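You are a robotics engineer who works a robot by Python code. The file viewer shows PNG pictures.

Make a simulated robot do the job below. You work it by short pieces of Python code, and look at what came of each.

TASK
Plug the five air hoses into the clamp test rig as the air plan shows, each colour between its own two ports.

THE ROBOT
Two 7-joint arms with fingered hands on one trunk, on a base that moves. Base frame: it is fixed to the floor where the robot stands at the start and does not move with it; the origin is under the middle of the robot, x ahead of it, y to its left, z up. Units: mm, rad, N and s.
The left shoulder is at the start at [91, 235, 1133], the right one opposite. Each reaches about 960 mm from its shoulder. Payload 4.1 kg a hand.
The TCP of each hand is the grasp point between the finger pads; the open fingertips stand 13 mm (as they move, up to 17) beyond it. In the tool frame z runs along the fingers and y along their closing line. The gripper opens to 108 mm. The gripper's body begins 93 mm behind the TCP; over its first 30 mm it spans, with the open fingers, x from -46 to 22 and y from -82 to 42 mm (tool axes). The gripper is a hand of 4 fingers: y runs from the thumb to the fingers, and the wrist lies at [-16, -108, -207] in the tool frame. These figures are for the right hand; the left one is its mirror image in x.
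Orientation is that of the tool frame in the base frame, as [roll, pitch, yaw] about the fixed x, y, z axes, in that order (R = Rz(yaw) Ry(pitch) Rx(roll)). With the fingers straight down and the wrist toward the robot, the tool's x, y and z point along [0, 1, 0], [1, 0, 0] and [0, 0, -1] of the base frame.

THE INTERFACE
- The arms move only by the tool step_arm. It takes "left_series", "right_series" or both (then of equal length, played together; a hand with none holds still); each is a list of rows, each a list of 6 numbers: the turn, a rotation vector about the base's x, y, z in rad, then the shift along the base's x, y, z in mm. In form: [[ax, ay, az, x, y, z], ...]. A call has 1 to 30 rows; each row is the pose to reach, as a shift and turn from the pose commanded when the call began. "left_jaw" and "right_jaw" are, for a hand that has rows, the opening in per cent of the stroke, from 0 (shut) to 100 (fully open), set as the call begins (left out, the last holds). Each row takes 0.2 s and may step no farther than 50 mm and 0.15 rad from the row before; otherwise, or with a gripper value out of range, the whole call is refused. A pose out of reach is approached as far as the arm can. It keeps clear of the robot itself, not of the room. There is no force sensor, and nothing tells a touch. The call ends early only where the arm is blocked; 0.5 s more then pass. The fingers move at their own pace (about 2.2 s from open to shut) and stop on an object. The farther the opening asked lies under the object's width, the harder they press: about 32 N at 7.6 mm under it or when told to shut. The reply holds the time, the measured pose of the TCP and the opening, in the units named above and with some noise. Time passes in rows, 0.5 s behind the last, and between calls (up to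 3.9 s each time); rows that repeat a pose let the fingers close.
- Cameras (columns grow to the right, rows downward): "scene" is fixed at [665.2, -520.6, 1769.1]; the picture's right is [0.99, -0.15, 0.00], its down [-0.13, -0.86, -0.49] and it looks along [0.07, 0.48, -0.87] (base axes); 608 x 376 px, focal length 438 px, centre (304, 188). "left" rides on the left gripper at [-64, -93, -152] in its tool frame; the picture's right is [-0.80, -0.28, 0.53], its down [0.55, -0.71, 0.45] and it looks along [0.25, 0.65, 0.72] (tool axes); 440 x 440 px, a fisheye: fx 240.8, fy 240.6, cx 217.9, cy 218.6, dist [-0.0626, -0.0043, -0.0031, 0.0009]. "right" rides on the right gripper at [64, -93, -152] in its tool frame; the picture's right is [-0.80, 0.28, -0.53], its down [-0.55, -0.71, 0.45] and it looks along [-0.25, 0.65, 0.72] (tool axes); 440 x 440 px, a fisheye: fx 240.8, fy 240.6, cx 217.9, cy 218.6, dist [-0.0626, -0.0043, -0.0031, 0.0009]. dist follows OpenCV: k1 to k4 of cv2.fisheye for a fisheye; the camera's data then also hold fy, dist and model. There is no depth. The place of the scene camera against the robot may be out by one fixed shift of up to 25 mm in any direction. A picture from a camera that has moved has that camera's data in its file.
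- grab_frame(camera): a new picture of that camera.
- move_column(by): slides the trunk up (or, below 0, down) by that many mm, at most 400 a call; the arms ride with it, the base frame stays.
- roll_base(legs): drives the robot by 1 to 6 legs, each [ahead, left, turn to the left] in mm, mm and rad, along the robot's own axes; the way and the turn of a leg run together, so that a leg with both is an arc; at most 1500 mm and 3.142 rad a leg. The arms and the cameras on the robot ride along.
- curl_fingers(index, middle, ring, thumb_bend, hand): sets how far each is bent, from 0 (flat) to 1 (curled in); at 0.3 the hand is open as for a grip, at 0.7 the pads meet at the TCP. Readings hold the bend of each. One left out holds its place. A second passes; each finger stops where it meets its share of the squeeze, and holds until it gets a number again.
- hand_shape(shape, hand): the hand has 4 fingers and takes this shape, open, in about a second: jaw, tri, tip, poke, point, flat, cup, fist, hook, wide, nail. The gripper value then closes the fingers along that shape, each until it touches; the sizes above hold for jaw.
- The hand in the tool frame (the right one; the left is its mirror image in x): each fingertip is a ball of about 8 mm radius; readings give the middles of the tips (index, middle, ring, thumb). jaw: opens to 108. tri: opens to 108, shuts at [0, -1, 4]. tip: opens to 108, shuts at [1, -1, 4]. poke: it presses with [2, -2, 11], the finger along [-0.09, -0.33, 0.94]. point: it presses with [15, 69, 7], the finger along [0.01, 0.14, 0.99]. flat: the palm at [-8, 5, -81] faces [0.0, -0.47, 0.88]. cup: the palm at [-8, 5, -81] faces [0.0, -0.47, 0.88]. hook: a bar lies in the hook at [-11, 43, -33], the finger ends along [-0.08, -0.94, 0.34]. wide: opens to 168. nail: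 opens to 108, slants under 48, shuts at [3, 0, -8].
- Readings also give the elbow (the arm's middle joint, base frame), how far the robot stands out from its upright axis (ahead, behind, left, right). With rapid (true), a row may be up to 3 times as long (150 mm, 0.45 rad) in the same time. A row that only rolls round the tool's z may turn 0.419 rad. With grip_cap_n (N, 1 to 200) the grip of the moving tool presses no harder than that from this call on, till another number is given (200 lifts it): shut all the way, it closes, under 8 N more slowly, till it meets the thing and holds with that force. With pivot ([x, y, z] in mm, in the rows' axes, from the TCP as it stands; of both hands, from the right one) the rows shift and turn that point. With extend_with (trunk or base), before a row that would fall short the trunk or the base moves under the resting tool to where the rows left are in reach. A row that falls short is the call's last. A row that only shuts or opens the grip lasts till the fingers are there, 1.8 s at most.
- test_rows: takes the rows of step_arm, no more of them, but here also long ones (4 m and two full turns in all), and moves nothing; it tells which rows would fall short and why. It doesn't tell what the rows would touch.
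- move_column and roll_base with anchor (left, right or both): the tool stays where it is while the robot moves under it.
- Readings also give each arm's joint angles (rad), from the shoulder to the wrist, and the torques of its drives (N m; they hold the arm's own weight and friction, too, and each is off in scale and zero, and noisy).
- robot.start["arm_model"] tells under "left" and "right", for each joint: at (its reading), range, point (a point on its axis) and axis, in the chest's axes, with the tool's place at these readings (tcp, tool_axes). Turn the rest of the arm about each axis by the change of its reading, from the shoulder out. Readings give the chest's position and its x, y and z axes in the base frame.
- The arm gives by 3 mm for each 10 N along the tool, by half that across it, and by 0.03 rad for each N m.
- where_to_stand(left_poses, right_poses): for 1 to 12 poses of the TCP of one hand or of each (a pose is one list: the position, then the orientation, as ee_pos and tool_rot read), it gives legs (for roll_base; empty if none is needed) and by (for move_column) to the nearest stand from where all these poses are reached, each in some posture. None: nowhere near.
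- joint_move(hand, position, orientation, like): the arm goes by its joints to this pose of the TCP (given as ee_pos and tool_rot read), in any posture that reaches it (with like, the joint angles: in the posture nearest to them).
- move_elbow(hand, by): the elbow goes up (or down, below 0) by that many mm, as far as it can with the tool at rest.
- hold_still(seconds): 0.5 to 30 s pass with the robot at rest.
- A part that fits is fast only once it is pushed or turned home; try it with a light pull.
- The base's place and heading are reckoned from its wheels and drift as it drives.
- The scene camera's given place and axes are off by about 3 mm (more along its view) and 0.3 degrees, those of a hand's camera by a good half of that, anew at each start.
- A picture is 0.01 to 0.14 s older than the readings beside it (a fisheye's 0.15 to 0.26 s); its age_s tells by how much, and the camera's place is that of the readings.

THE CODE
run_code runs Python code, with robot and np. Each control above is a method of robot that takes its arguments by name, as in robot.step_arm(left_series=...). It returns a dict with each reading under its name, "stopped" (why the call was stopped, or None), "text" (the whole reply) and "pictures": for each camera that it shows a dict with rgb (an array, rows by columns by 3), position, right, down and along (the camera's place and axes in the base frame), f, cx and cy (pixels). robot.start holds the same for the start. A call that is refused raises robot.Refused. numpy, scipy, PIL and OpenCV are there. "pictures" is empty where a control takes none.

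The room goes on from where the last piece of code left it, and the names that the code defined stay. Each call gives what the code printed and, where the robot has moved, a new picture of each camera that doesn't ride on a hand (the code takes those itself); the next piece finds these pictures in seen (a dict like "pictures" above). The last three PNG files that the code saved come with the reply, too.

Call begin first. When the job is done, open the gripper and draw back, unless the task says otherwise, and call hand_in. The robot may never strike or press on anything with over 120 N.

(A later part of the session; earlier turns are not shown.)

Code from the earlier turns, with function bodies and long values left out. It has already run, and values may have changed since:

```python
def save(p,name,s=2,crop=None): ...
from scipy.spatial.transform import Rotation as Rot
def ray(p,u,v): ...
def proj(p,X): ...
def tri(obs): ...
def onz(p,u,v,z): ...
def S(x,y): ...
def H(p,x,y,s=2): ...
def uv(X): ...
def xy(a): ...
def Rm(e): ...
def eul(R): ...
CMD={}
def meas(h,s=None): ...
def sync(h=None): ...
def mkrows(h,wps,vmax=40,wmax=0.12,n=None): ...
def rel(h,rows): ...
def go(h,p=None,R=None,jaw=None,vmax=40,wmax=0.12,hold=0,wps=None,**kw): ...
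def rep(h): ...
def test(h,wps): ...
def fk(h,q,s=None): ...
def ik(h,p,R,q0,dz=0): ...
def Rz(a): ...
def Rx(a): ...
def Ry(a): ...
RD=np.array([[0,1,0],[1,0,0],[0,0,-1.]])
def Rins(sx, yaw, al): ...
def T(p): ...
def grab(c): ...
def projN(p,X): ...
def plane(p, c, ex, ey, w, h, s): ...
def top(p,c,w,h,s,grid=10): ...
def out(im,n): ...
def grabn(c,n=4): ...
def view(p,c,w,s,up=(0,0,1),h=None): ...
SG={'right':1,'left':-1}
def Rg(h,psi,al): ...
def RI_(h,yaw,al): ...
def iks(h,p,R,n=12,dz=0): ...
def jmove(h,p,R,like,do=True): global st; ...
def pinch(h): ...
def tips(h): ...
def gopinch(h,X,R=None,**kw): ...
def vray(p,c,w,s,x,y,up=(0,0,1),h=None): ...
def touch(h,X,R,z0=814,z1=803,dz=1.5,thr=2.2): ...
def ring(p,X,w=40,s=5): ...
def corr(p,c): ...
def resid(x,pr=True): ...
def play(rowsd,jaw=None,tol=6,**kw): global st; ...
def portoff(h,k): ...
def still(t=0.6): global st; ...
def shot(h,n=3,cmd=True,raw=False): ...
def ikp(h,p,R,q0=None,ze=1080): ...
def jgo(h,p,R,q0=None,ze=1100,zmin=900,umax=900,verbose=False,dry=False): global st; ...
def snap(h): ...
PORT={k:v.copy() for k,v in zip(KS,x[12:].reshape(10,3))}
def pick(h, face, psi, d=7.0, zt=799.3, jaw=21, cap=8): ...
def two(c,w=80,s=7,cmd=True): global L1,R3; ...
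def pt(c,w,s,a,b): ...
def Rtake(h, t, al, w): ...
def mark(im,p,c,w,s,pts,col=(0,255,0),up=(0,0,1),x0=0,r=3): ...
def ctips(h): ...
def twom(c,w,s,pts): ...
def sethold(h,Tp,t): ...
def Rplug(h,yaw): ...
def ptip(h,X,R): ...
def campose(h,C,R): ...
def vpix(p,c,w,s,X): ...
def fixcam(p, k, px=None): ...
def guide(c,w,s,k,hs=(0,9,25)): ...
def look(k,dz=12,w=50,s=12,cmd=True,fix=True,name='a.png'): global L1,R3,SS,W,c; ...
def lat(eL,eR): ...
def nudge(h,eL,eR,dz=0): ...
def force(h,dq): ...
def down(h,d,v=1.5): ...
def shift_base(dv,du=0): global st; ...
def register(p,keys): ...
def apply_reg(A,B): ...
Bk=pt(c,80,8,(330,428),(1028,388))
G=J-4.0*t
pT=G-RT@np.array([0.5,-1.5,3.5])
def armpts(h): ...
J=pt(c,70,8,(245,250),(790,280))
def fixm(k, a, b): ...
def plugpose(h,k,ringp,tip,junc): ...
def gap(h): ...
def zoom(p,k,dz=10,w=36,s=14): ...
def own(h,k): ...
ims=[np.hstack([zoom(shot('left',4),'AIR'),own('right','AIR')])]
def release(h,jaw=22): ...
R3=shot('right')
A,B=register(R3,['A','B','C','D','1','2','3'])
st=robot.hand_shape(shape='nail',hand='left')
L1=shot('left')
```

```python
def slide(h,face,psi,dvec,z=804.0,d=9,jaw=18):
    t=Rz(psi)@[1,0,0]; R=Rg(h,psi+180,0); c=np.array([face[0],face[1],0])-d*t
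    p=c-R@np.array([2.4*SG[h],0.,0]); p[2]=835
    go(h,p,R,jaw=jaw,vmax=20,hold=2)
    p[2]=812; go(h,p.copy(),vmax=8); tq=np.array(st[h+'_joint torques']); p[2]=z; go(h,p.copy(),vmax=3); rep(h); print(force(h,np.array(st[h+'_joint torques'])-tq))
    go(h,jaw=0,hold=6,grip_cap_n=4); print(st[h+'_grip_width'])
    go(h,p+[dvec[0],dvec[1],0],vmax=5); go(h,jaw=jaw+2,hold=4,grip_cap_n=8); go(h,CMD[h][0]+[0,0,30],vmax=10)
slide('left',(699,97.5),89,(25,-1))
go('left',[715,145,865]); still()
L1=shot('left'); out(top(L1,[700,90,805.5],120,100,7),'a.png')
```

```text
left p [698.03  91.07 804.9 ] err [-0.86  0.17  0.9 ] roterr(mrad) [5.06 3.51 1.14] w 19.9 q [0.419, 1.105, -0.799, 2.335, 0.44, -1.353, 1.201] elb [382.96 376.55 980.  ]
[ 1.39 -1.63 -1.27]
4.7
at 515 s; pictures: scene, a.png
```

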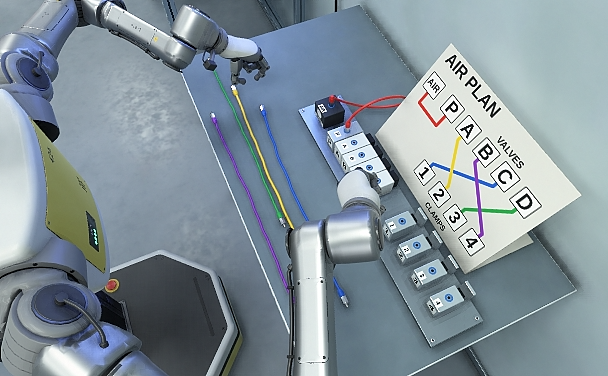

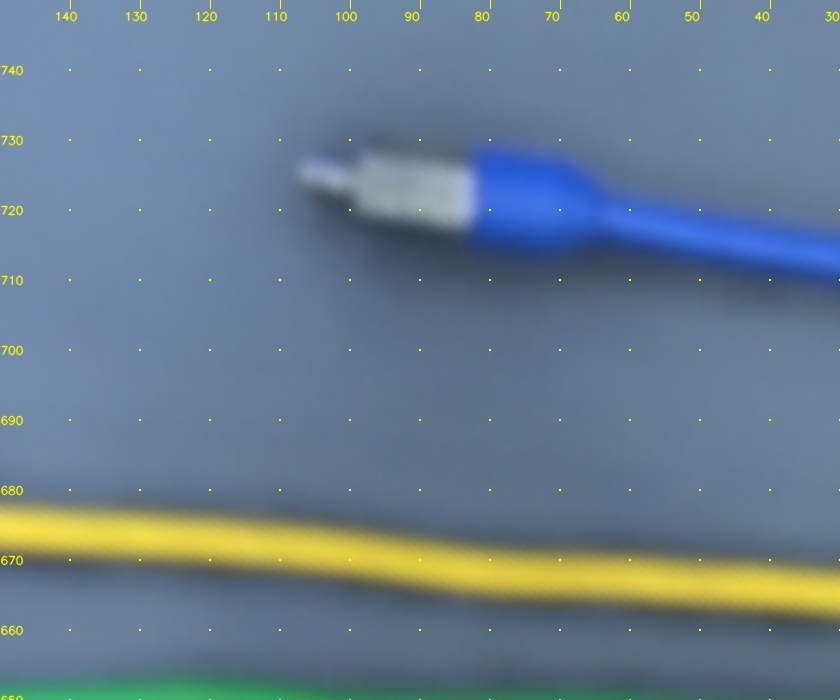

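```python
pick('left',(724,98.5),83,d=7.5,zt=799.5,jaw=20)
RGv=Ry(-70)@RD
go('left',wps=[([750,60,890],Ry(-25)@RD),([775,10,950],RGv)],vmax=15,wmax=0.08); rep('left'); print(st['left_fingertips'])
RT=Ry(20)@Rg('right',90,45)
go('right',[740,-300,1010],jaw=27,grip_cap_n=20,vmax=25)
jgo('right',[775,-110,990],RT,q0=[1.1,.9,-1,2,1.2,-1,1.7],verbose=True); still()
c=np.array([775,-5,948.]); out(two(c,80,8),'a.png'); save(R3,'r.png')
```

```text
left p [723.8   93.47 801.4 ] err [0.43 0.03 1.9 ] roterr(mrad) [-2.79  1.94  1.85] w 20.7 q [0.443, 1.101, -0.784, 2.25, 0.508, -1.236, 1.063] elb [387.18 378.29 987.  ]
dtorque [-0.98 -0.47 -1.52  0.03  0.15 -0.22  0.05] [[741.9   88.89 809.28]
 [704.36  95.85 809.93]]
6.8 [[-2.3, 11.5, -8.0], [9.1, -4.2, -58.4], [26.7, -5.4, -65.7], [-1.5, -11.4, -8.9]]
4.0 [[-2.7, 11.6, -7.7], [9.2, -1.7, -62.9], [27.4, -4.9, -70.8], [-1.6, -8.6, -8.7]]
left p [775.84   9.82 950.  ] err [ 0.84 -0.18  0.  ] roterr(mrad) [ 2.    1.14 -2.32] w 4.6 q [0.253, 0.742, -0.757, 2.046, -1.18, -0.96, 1.689] elb [353.38 296.86 857.9 ]
[[-2.7, 11.6, -7.7], [9.2, -1.7, -62.9], [27.4, -4.9, -70.8], [-1.6, -8.6, -8.7]]
ik [ 1.25  0.73 -1.1   1.98  1.1  -1.02  1.92] 0.0 0.53 path [ 737.54 -298.49  988.74] [ 775.   -110.   1014.03]
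at 532 s; pictures: scene, a.png, r.png
```

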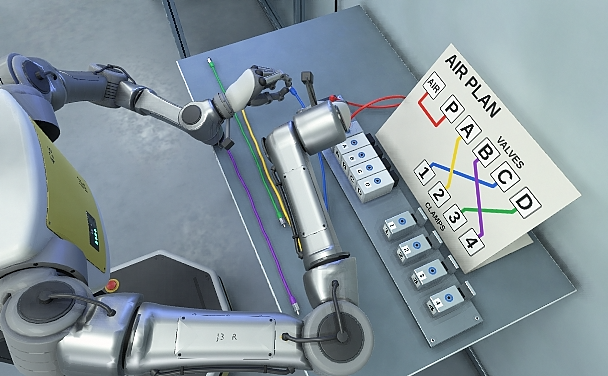

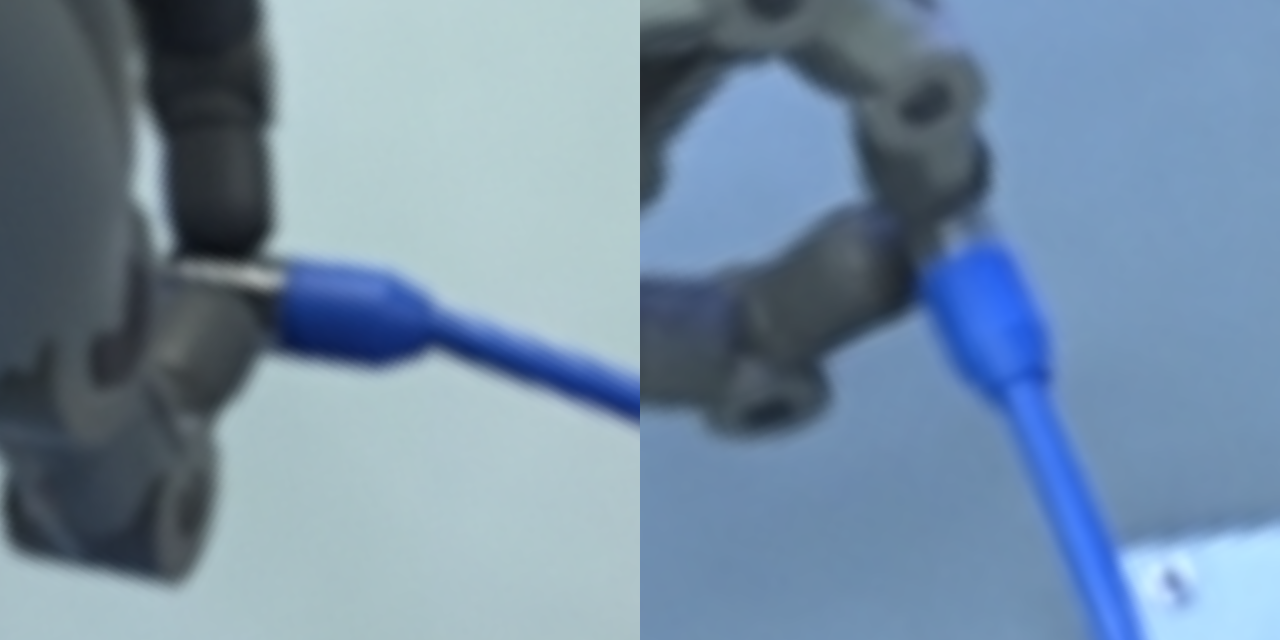

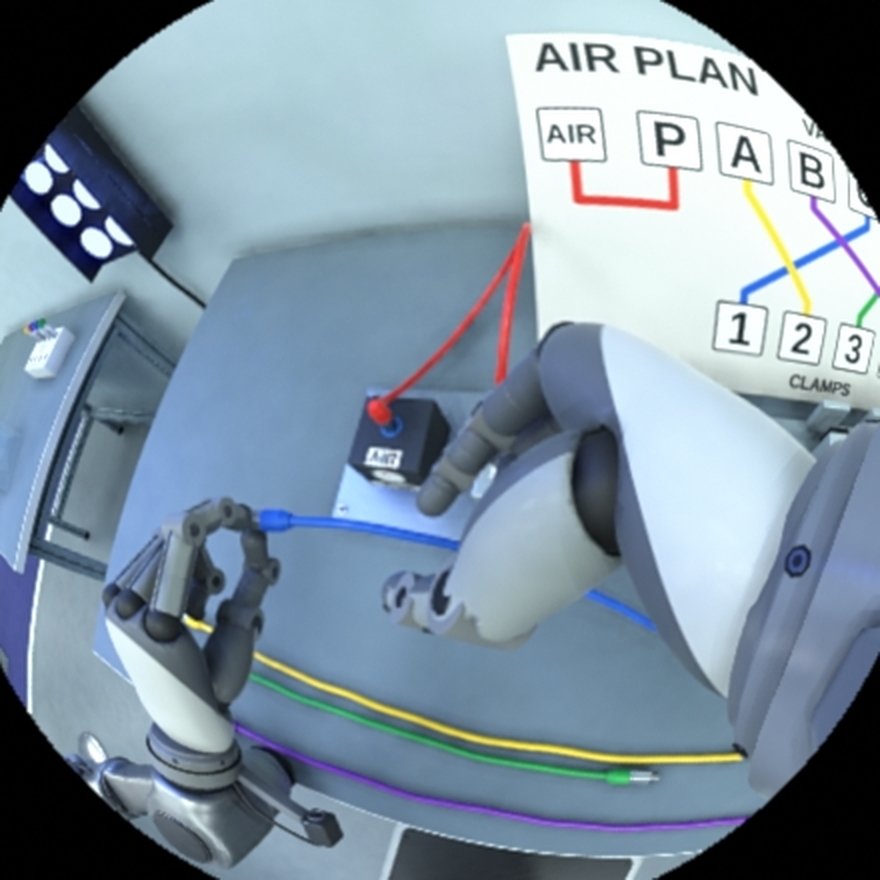

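```python
go('right',[760,-170,1020],vmax=25)
go('left',[775,-10,950],Rx(-30)@RGv,vmax=10,wmax=0.06); still()
c=np.array([775,-35,950.]); out(two(c,140,4.5),'a.png')
```

```text
at 537 s; pictures: scene, a.png
```

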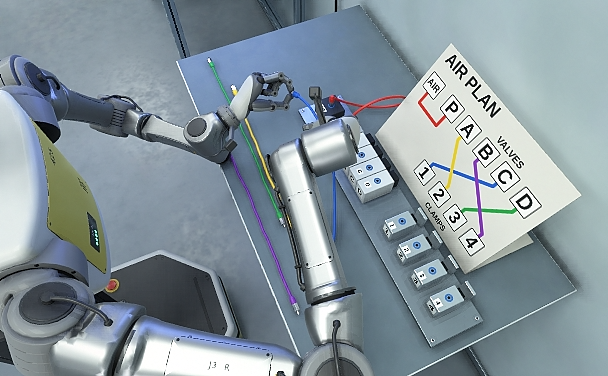

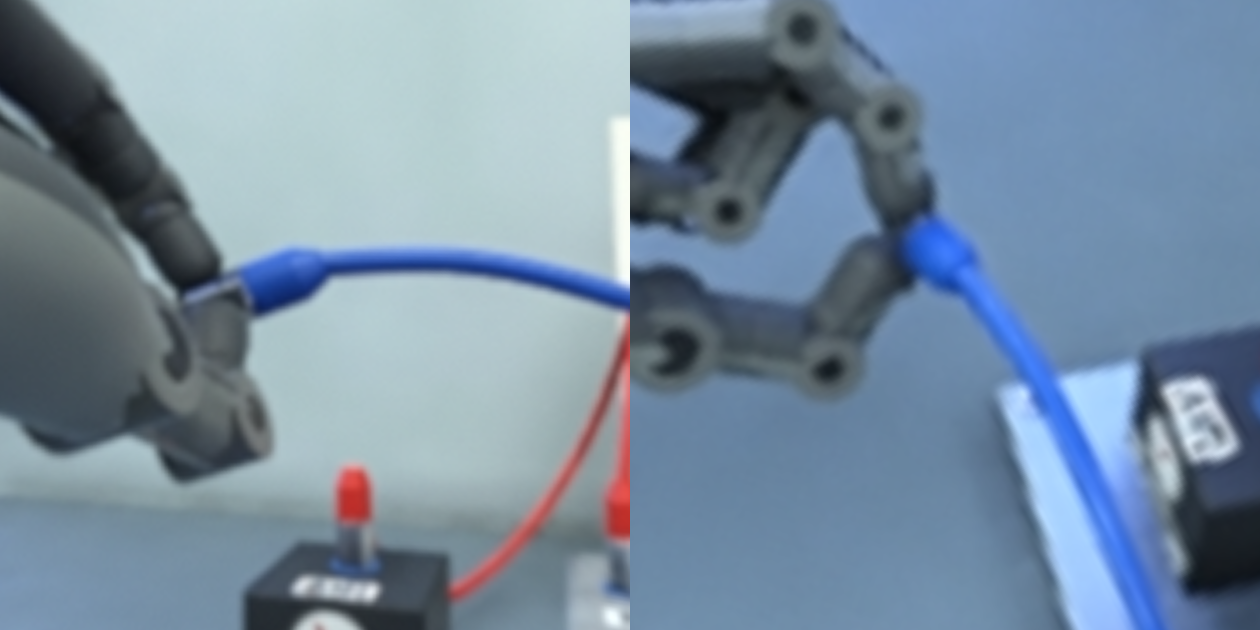

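```python
go('left',wps=[([775,10,950],RGv),([750,60,890],Ry(-25)@RD),([735,80,830],RD)],vmax=15,wmax=0.08)
go('left',[735,82,804],vmax=6); go('left',jaw=25,hold=4); go('left',[735,82,850],vmax=10); rep('left')
go('left',[720,60,950],Rg('left',-90,20),vmax=25)
st=robot.hand_shape(shape='tip',hand='left'); go('left',jaw=27,hold=4,grip_cap_n=20)
go('right',[720,-420,980],Rg('right',90,20),vmax=30)
st=robot.hand_shape(shape='nail',hand='right'); go('right',jaw=20,hold=4,grip_cap_n=8)
jgo('right',[700,-540,920],RD,verbose=True); go('right',[700,-540,870]); still()
R3=shot('right'); out(top(R3,[700,-480,805.5],140,120,6),'a.png')
```

```text
left p [733.77  80.75 849.3 ] err [-1.23 -1.25 -0.7 ] roterr(mrad) [ 1.   -0.6  -5.32] w 27.0 q [0.534, 1.049, -0.717, 2.299, 0.565, -1.461, 1.145] elb [418.54 361.91 982.3 ]
ik [ 0.5   1.41 -0.6   2.35  0.84 -1.23  1.09] 0.0 0.16 path [ 700. -540.  920.] [ 717.47 -420.05  984.92]
at 561 s; pictures: scene, a.png
```

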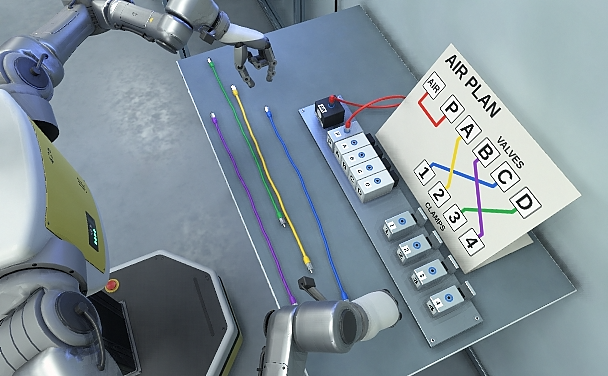

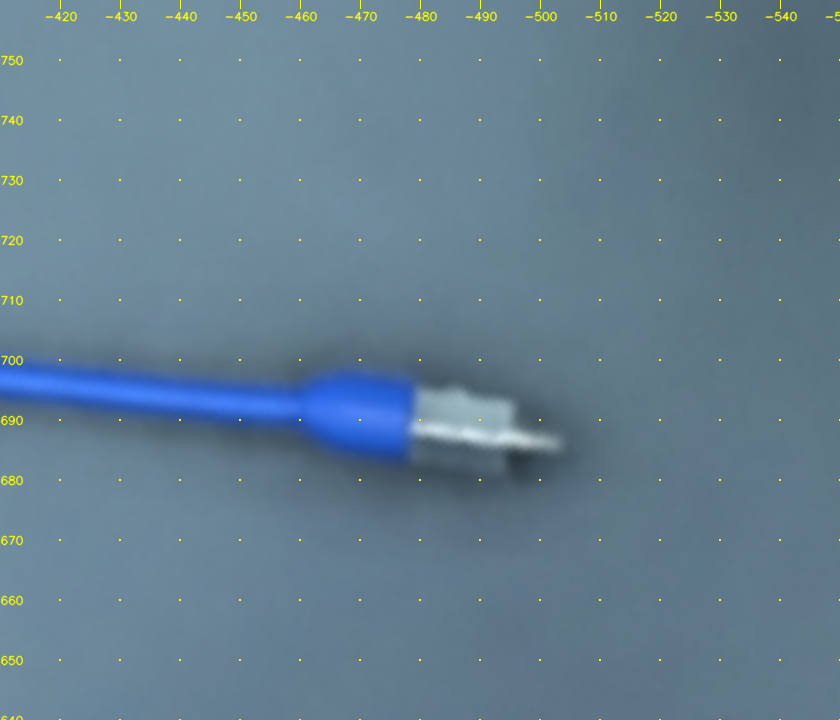

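```python
def present(g,X,look=True):
    global RGv,c
    k='left' if g=='right' else 'right'; s=SG[g]
    RGv=Ry(-70)@RD; X=np.array(X,float); p0=CMD[g][0]
    go(g,wps=[((p0+X)/2,Ry(-25)@RD),(X,RGv)],vmax=15,wmax=0.08); rep(g); armpts(g); print(st[g+'_fingertips'])
    RT=Ry(20)@Rg(k,-90*s,45)
    jgo(k,X+[0,120*s,40],RT,q0=[1.1,.9,-1,2,1.2,-1,1.7],verbose=True); still()
    c=X+[0,15*s,-2]; out(two(c,80,8),'a.png')
pick('right',(687.5,-495),-97,d=7.0,zt=799.3,jaw=20)
present('right',[775,-410,950]); save(L1,'l.png')
```

```text
right p [ 689.82 -491.21  800.9 ] err [ 1.76 -0.78  1.6 ] roterr(mrad) [ 1.8  -1.82  5.85] w 23.4 q [0.384, 1.122, -0.782, 2.314, 0.41, -1.354, 1.265] elb [ 349.75 -749.42  985.3 ]
dtorque [-1.8   0.06 -0.47 -0.64  0.33 -0.01 -0.22] [[ 707.76 -490.91  809.53]
 [ 669.95 -488.81  809.77]]
9.2 [[3.2, 12.1, -8.0], [-9.0, -4.3, -59.8], [-26.9, -5.8, -68.1], [2.2, -11.2, -9.3]]
9.2 [[3.2, 12.1, -8.0], [-8.8, -2.6, -62.8], [-27.0, -5.2, -70.4], [2.2, -11.2, -9.3]]
right p [ 776.13 -408.99  949.5 ] err [ 1.13  1.01 -0.5 ] roterr(mrad) [-1.99  4.14 -3.33] w 8.2 q [0.202, 0.749, -0.663, 2.009, -1.206, -0.836, 1.752] elb [ 319.96 -665.61  861.6 ]
right elbow [ 317.86 -662.89  863.51] wrist [ 540.97 -423.9   922.5 ] [ 593.55 -424.11  938.64] cam [ 601.4  -344.57  914.57]
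[[2.4, 11.8, -7.9], [-9.1, -2.3, -63.1], [-26.9, -5.1, -71.0], [2.2, -11.2, -9.3]]
ik [ 1.26  0.68 -1.12  1.96  1.04 -1.04  1.99] 0.0 0.56 path [ 714.92 -290.    953.9 ] [777.49  59.23 990.  ]
at 576 s; pictures: scene, a.png, l.png
```

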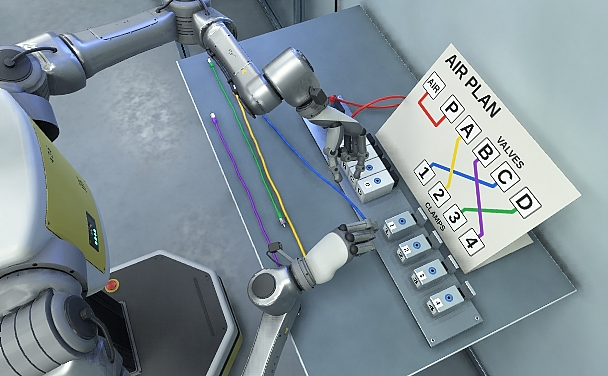

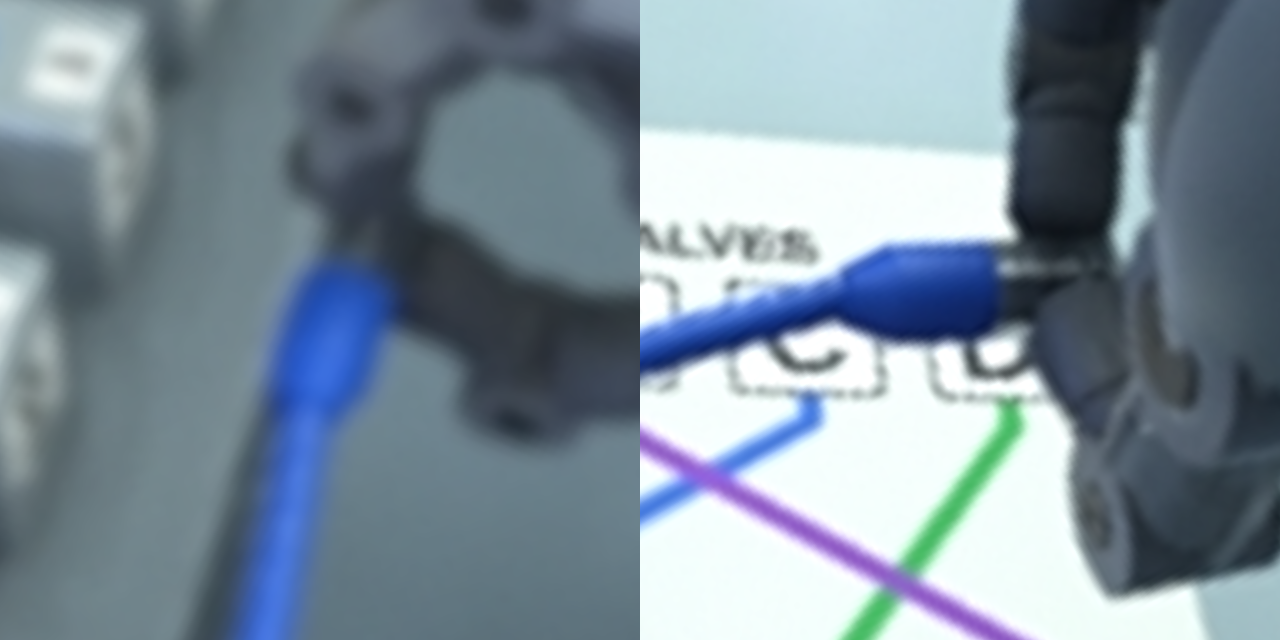

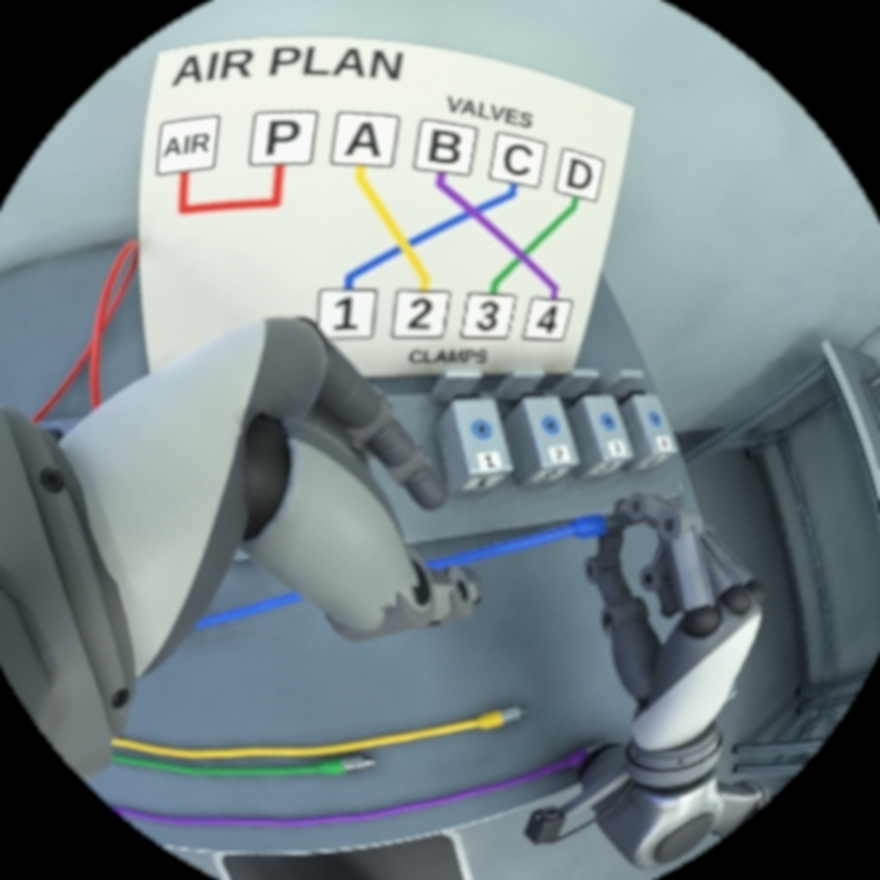

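```python
def approach(k,jj,bb,al=44,back=4.5):
    global G,RT,pT,J,Bk
    J=pt(c,80,8,*jj); Bk=pt(c,80,8,*bb)
    t=(J-Bk)/np.linalg.norm(J-Bk); print('t',t,np.linalg.norm(J-Bk))
    RT=Rtake(k,t,al,Ry(20)@[0,0,-1.]); G=J-back*t
    pT=G-RT@np.array([0.5*SG[k],-1.5,3.3])
    tx=test(k,[(pT-RT[:,2]*60,RT),(pT,RT)]); assert tx.startswith('every'),tx
    go(k,wps=[(pT-RT[:,2]*60,RT),(pT-RT[:,2]*22,RT)],vmax=20,jaw=27); go(k,pT,vmax=7); still(); rep(k)
    out(twom(c,64,10,[G]+list(ctips(k)[[0,3]])),'a.png')
approach('left',((345,278),(992,287)),((305,410),(843,292)))
```

```text
[ 772.76 -398.72  952.12] [0.2, 0.2]
[ 773.35 -379.63  950.42] [0.2, 0.2]
t [-0.03 -1.    0.09] 19.177232011592853
left p [ 774.46 -390.68  952.8 ] err [-0.63  0.87 -0.07] roterr(mrad) [-0.71  5.19 -4.48] w 30.5 q [1.223, 0.431, -1.147, 1.775, 0.902, -0.977, 2.002] elb [ 615.64  104.58 1052.4 ]
at 580 s; pictures: scene, a.png
```

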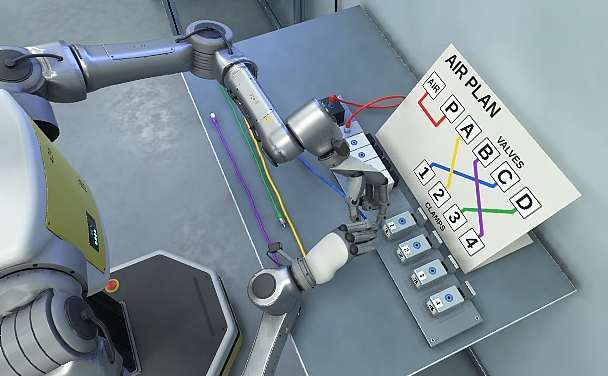

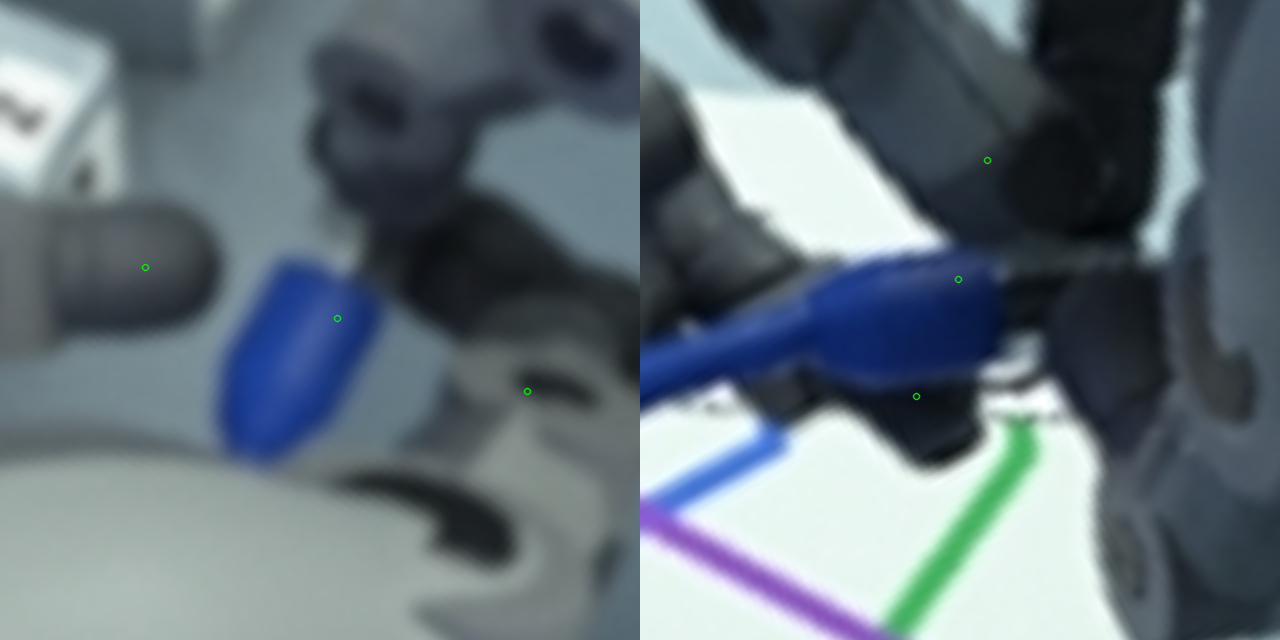

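```python
print(st['right_grip_width'],st['right_fingertips'])
def recentre(k,jj,bb,al=44,back=4.5,w=64,s=10):
    global G,RT,pT,J,Bk
    J=pt(c,w,s,*jj); Bk=pt(c,w,s,*bb)
    t=(J-Bk)/np.linalg.norm(J-Bk); print('t',t,np.linalg.norm(J-Bk))
    RT=Rtake(k,t,al,Ry(20)@[0,0,-1.]); G=J-back*t
    pT=G-RT@np.array([0.5*SG[k],-1.5,3.3]); print('move',pT-CMD[k][0],np.degrees(Rot.from_matrix(RT@CMD[k][1].T).as_rotvec()))
    go(k,pT,RT,vmax=4,wmax=0.05); still()
    out(twom(c,64,10,[G]+list(ctips(k)[[0,3]])),'a.png')
recentre('left',((332,285),(995,305)),((254,445),(812,320)))
```

```text
4.8 [[3.0, 9.4, -7.5], [-9.1, -2.3, -63.1], [-26.9, -5.1, -71.0], [2.3, -9.2, -9.3]]
[ 775.09 -398.51  949.63] [0.2, 0.2]
[ 775.62 -380.19  947.48] [0.1, 0.1]
t [-0.03 -0.99  0.12] 18.454322412108095
move [ 2.31  0.24 -2.69] [-1.62  0.1   0.09]
at 581 s; pictures: scene, a.png
```

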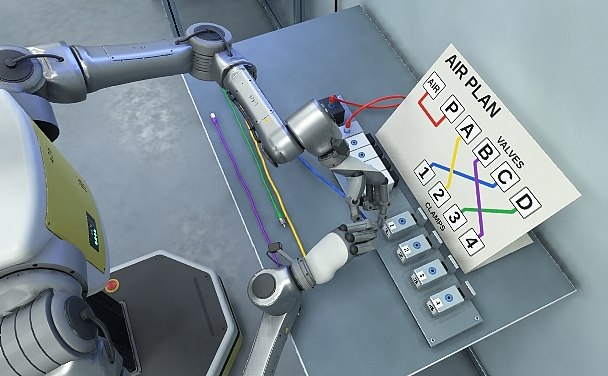

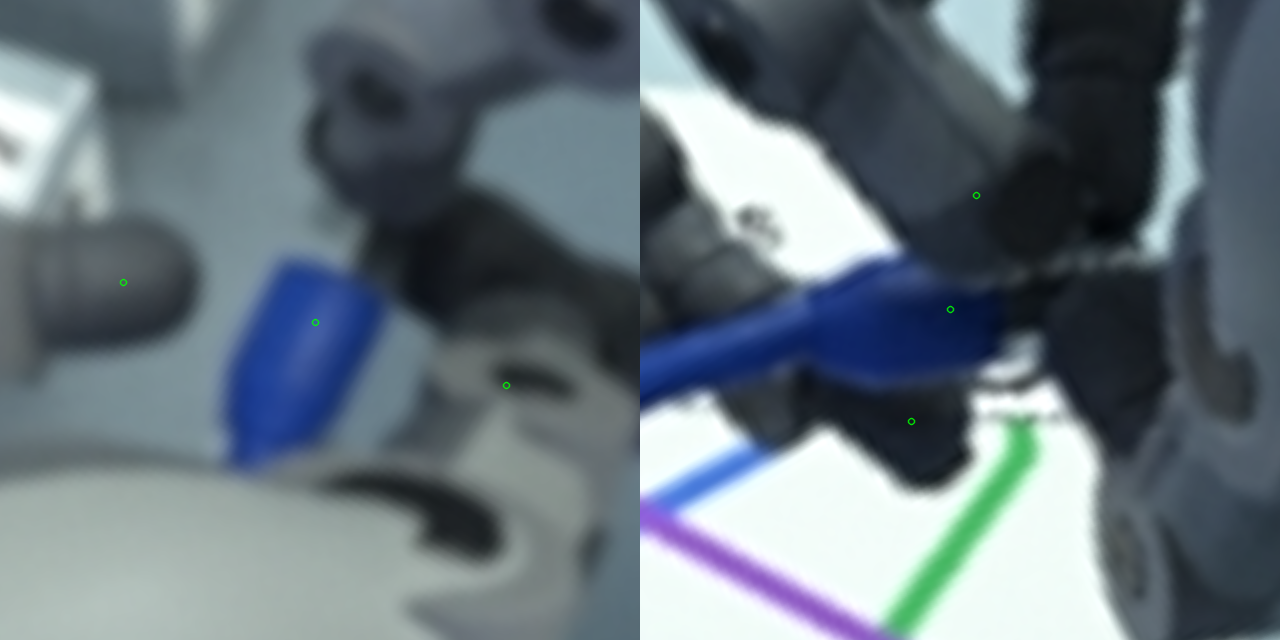

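```python
def take(k,cap=25):
    g='left' if k=='right' else 'right'
    go(k,jaw=0,hold=5,grip_cap_n=cap); still(); print(st[k+'_grip_width'],st[k+'_fingertips'])
    f=np.array(st[k+'_fingertips']); assert np.linalg.norm(f[0]-f[3])>16.5,'no grip'
    go(g,jaw=30,hold=5); go(g,CMD[g][0]-CMD[g][1][:,2]*18+[0,-18*SG[g],0],vmax=8); still(); print(st[k+'_grip_width'],st[k+'_fingertips'])
    out(twom(c+[0,-8*SG[g],0],80,8,list(ctips(k)[[0,3]])+[G]),'a.png')
    return c+[0,-8*SG[g],0]
c=take('left')
```

```text
6.9 [[-0.1, 9.6, 4.9], [8.9, -2.8, -62.9], [27.3, -5.1, -70.8], [-0.8, -10.7, 1.7]]
7.2 [[-0.1, 9.6, 4.9], [8.9, -2.8, -62.9], [27.3, -5.1, -70.8], [-0.8, -10.7, 1.7]]
at 590 s; pictures: scene, a.png
```

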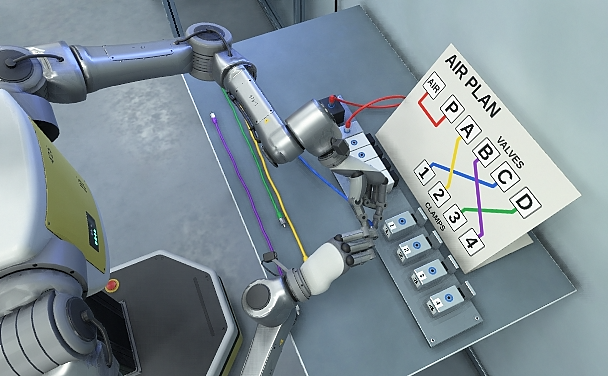

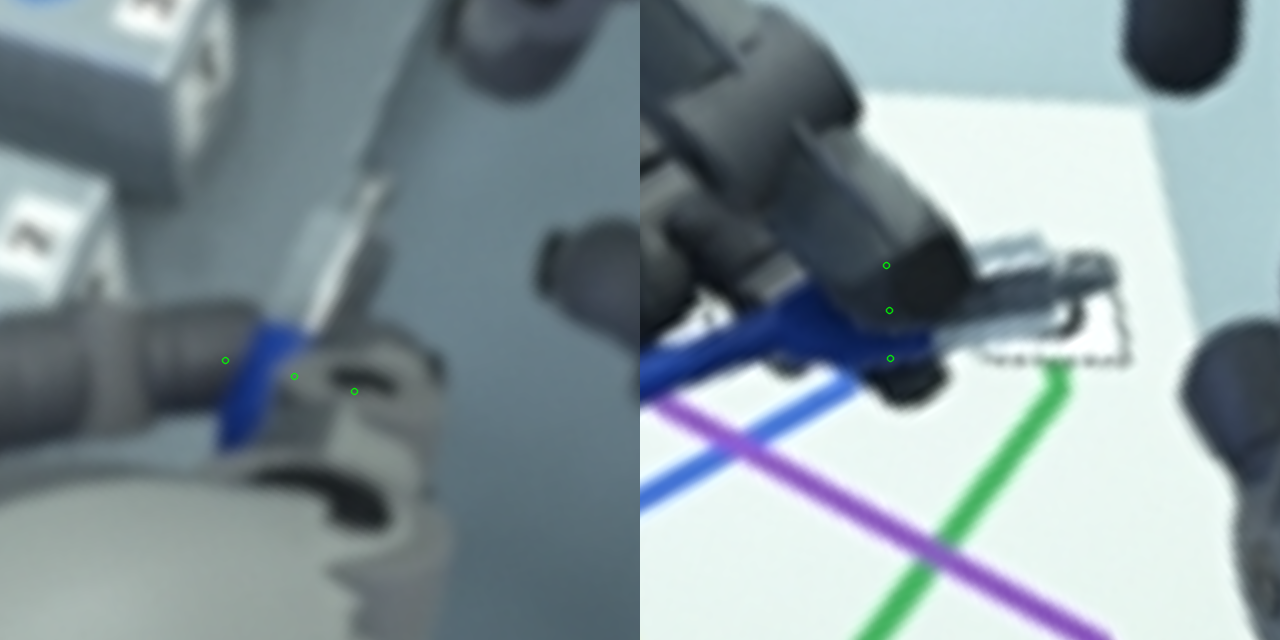

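```python
def gethold(k,tp,jj):
    Tp=pt(c,80,8,*tp); J=pt(c,80,8,*jj); t=(Tp-J)/np.linalg.norm(Tp-J); print(np.linalg.norm(Tp-J)); sethold(k,Tp,t)
gethold('left',((378,177),(1115,272)),((302,335),(925,305)))
go('right',CMD['right'][0]+[-10,-100,30],vmax=20,jaw=8)
go('right',[760,-620,1000],Rg('right',90,20),vmax=25)
Rp=Rplug('left',5)
w=[(ptip('left',[820,-390,915],Rp),Rp),(ptip('left',PORT['1']+[0,0,30],Rp),Rp)]
print(test('left',w))
go('left',wps=w,vmax=12,wmax=0.07); rep('left'); armpts('left'); print(st['left_fingertips'])
Ro=RI_('right',-15,25); po=campose('right',PORT['1']+[-100,-185,90],Ro); print(po)
print(jgo('right',po+[-100,-80,40],Ro,dry=True),st['right_joint angles'])
```

```text
[ 773.58 -422.37  954.19] [0.5, 0.5]
[ 776.06 -398.95  950.02] [0.2, 0.2]
23.91205756146073
hold (array([-22.13,  -2.85,  22.31]), array([-0.74, -0.09,  0.67])) alpha 42.11070305574497
every row is in reach
left fingertips at the last pose, as now bent (base frame): [[952.0, -146.0, 921.0], [906.0, -149.0, 972.0], [910.0, -143.0, 991.0], [942.0, -128.0, 920.0]]
left p [ 874.35 -386.73  923.7 ] err [ 0.08 -0.87  0.09] roterr(mrad) [ 4.27  0.76 -3.14] w 7.2 q [1.614, 0.34, -1.785, 1.527, 0.281, -0.714, 0.787] elb [ 638.63   25.46 1171.  ]
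left elbow [ 637.21   24.84 1171.06] wrist [ 709.09 -290.68 1067.81] [ 747.18 -320.29 1041.4 ] cam [ 703.38 -316.53  970.5 ]
[[-0.6, 9.2, 3.8], [8.9, -2.8, -62.9], [27.3, -5.1, -70.8], [-0.8, -10.7, 1.7]]
[ 958.74 -523.66  947.59]
ik [ 0.51  1.42 -0.69  1.97  0.68 -0.26 -0.53] 0.0 0.55 path [ 755.87 -623.24  979.7 ] [ 858.74 -603.66 1003.6 ]
[ 0.51  1.42 -0.69  1.97  0.68 -0.26 -0.53] [0.977, 1.716, -1.016, 2.007, 1.623, -0.698, 0.7]
at 603 s; pictures: scene
```

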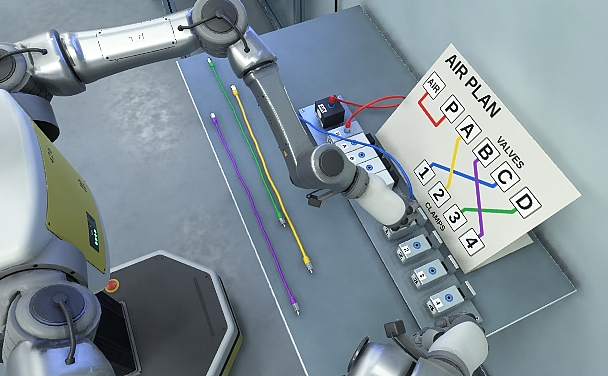

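```python
jgo('right',po+[-100,-80,40],Ro); still()
R3=shot('right'); save(R3,'r.png'); out(view(R3,[870,-250,920],420,2.4,h=300),'a.png')
S1=T(robot.grab_frame(camera='scene')['pictures']['scene']); save(S1,'s.png',5,(260,70,450,240))
```

```text
at 611 s; pictures: scene, r.png, a.png, s.png
```

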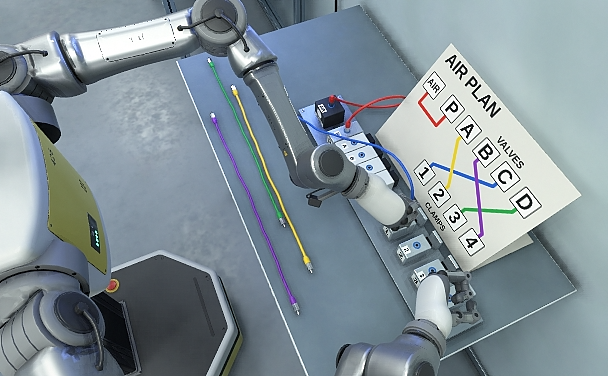

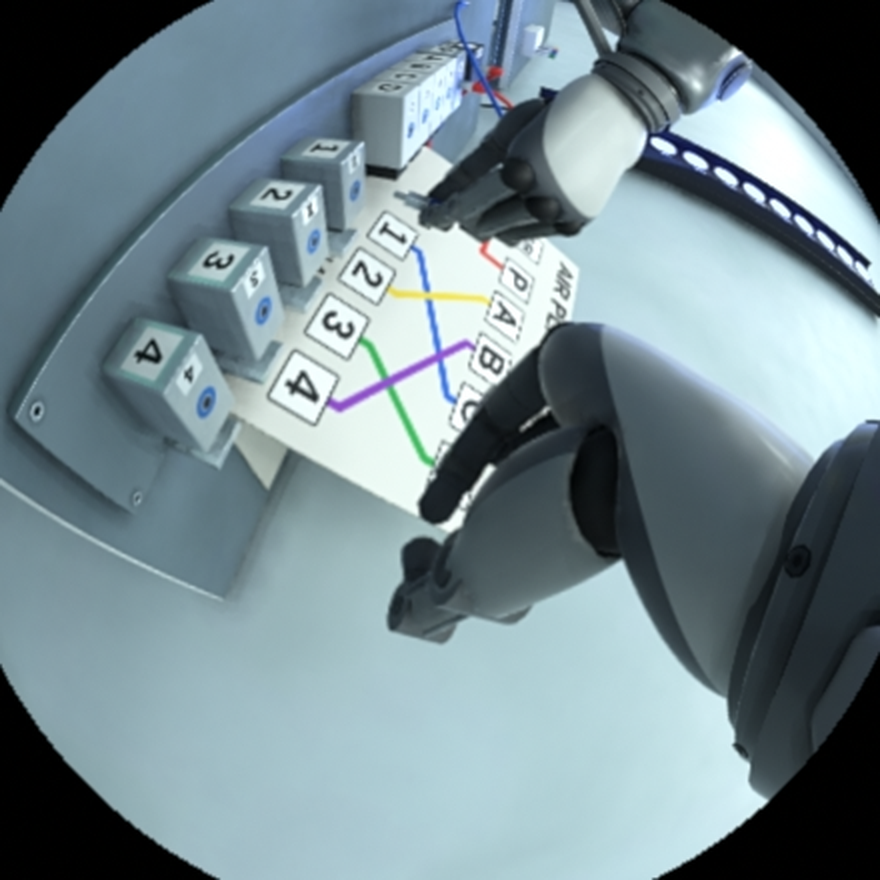

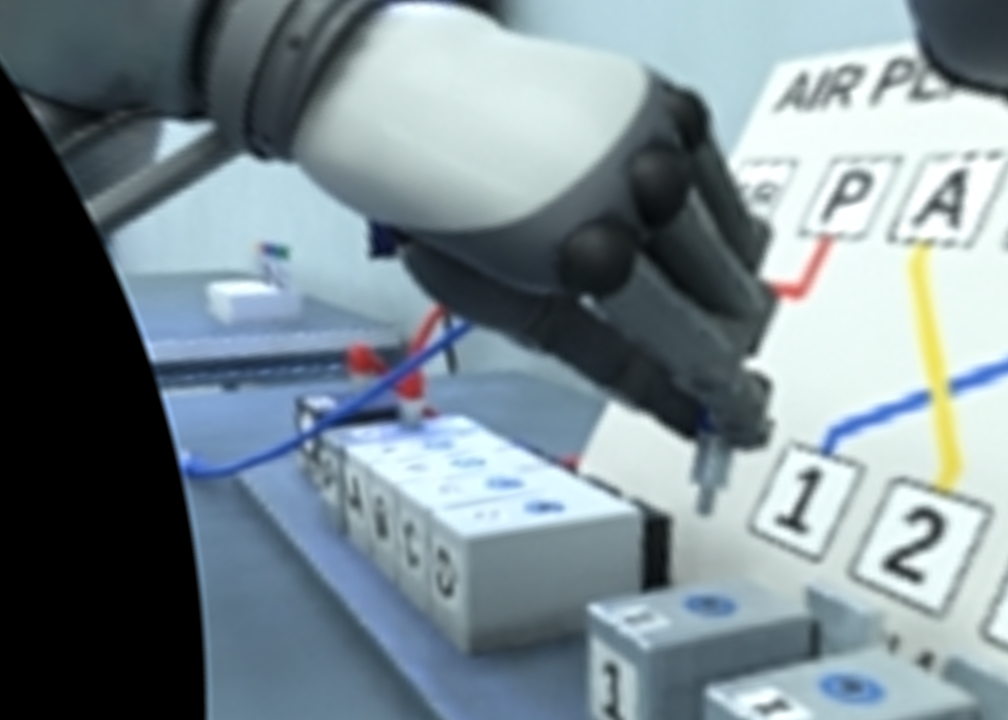

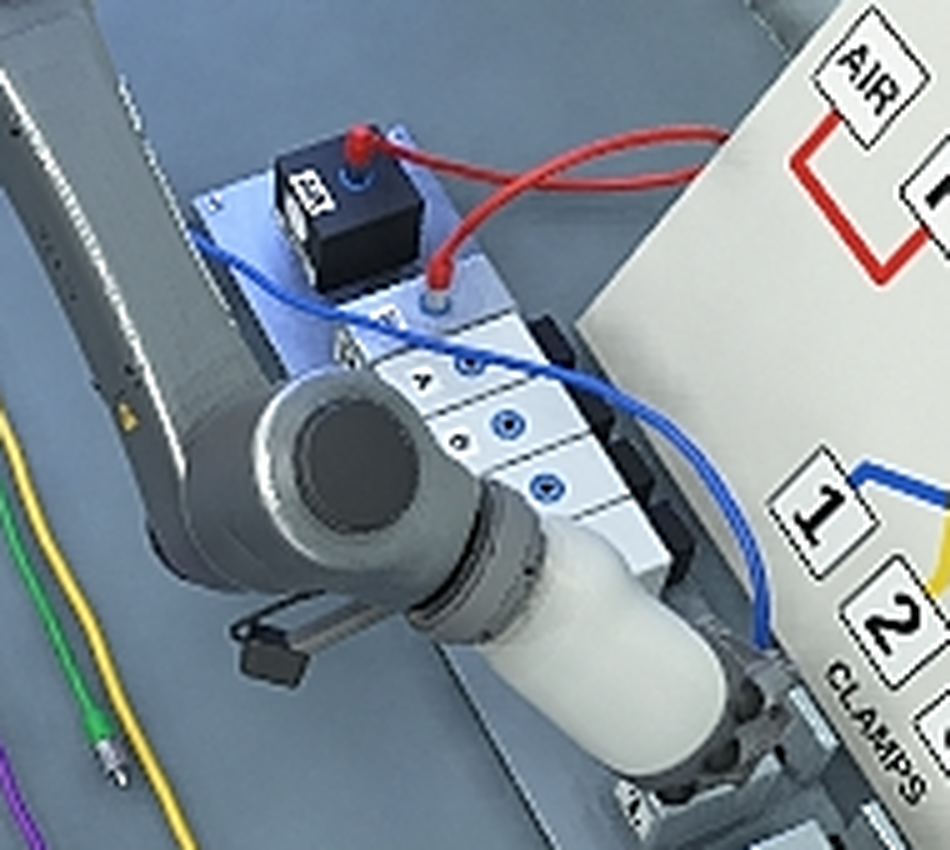

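```python
go('right',po,Ro,vmax=20); rep('right'); armpts('right')
go('left',ptip('left',PORT['1']+[0,0,14],Rp),vmax=5); still()
look('1',dz=18,w=60,s=10,fix=False);
```

```text
right p [ 958.17 -523.81  947.4 ] err [-0.58 -0.15 -0.19] roterr(mrad) [2.37 2.95 4.12] w 7.7 q [0.756, 1.096, -0.838, 1.73, 0.625, -0.386, -0.593] elb [ 444.2  -726.53 1034.  ]
right elbow [ 443.78 -726.15 1035.38] wrist [ 752.38 -580.98 1053.12] [ 799.36 -559.07 1034.74] cam [ 775.85 -570.59  952.1 ]
at 619 s; pictures: scene, a.png
```

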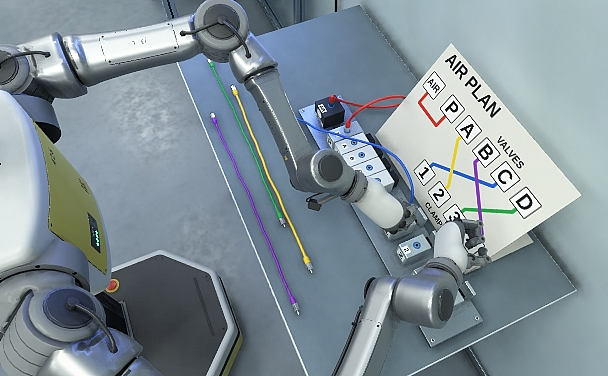

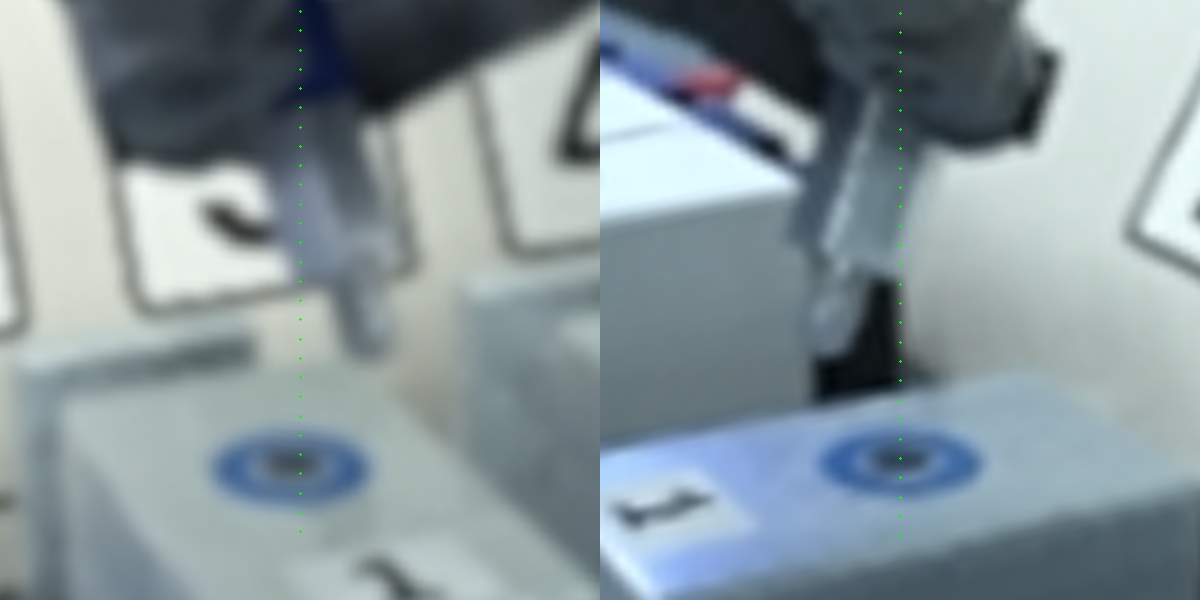

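```python
plugpose('left','1',((292,468),(901,463)),((368,352),(826,352)),((302,100),(888,95)))
Rp=Rplug('left',5)
go('left',ptip('left',PORT['1']+[0,0,14],Rp),Rp,vmax=5,wmax=0.05); still(1.0); rep('left'); armpts('left')
look('1',dz=18,w=60,s=10,fix=False);
```

```text
cam shift [-0.08 -0.86  0.52]
cam shift [-0.13 -0.02 -0.17]
[-10.26  -3.89  15.9 ] [0.4, 0.4]
[-1.64 -0.47 39.41] [0.2, 0.2]
len 25.276698815234024
axis [-0.34 -0.14 -0.93]
hold (array([-28.12,  -0.58,  13.21]), array([-0.93, -0.01,  0.36])) alpha 21.28536344719902
left p [ 874.04 -385.6   905.8 ] err [ 0.25  0.49 -1.3 ] roterr(mrad) [ 2.62  2.49 -0.65] w 7.8 q [1.543, 0.281, -1.871, 1.491, -0.101, -0.887, 0.782] elb [ 635.9    14.49 1132.4 ]
left elbow [ 635.28   13.49 1131.86] wrist [ 673.52 -294.11  998.67] [ 717.31 -323.53  983.1 ] cam [ 699.88 -309.05  901.82]
at 624 s; pictures: scene, a.png
```

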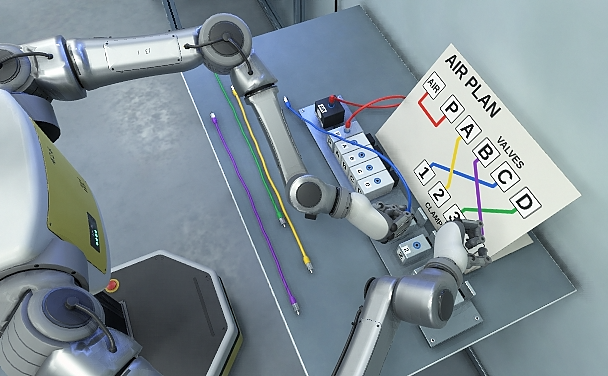

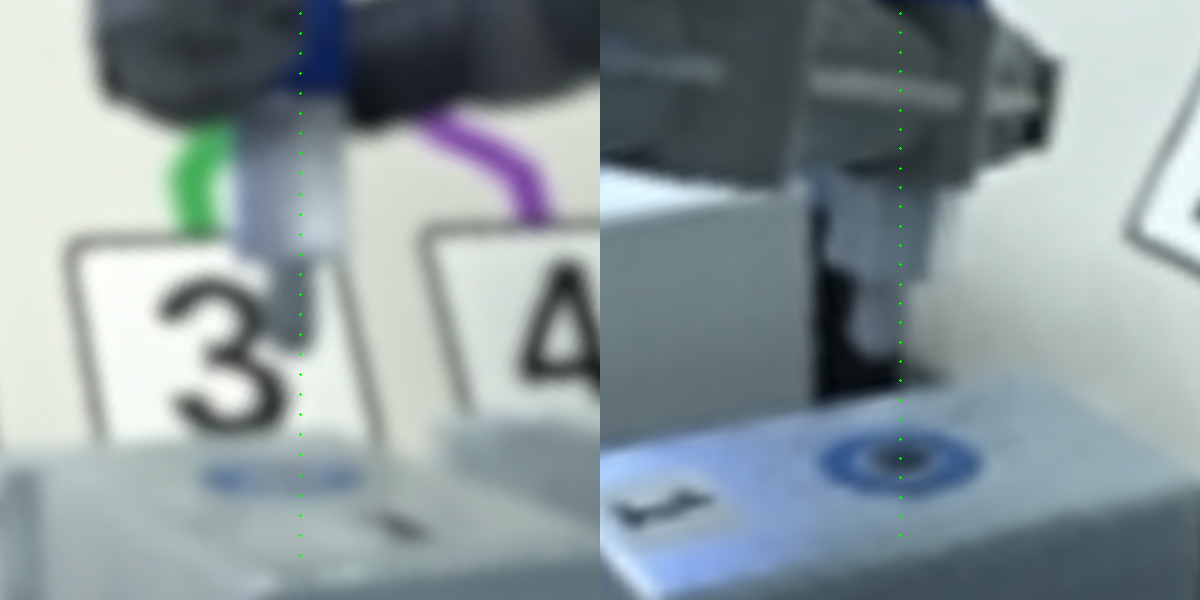

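```python
nudge('left',0.8,-2.4,-10); look('1',fix=False);
```

```text
nudge [  2.58  -0.29 -10.  ]
at 631 s; pictures: scene, a.png
```

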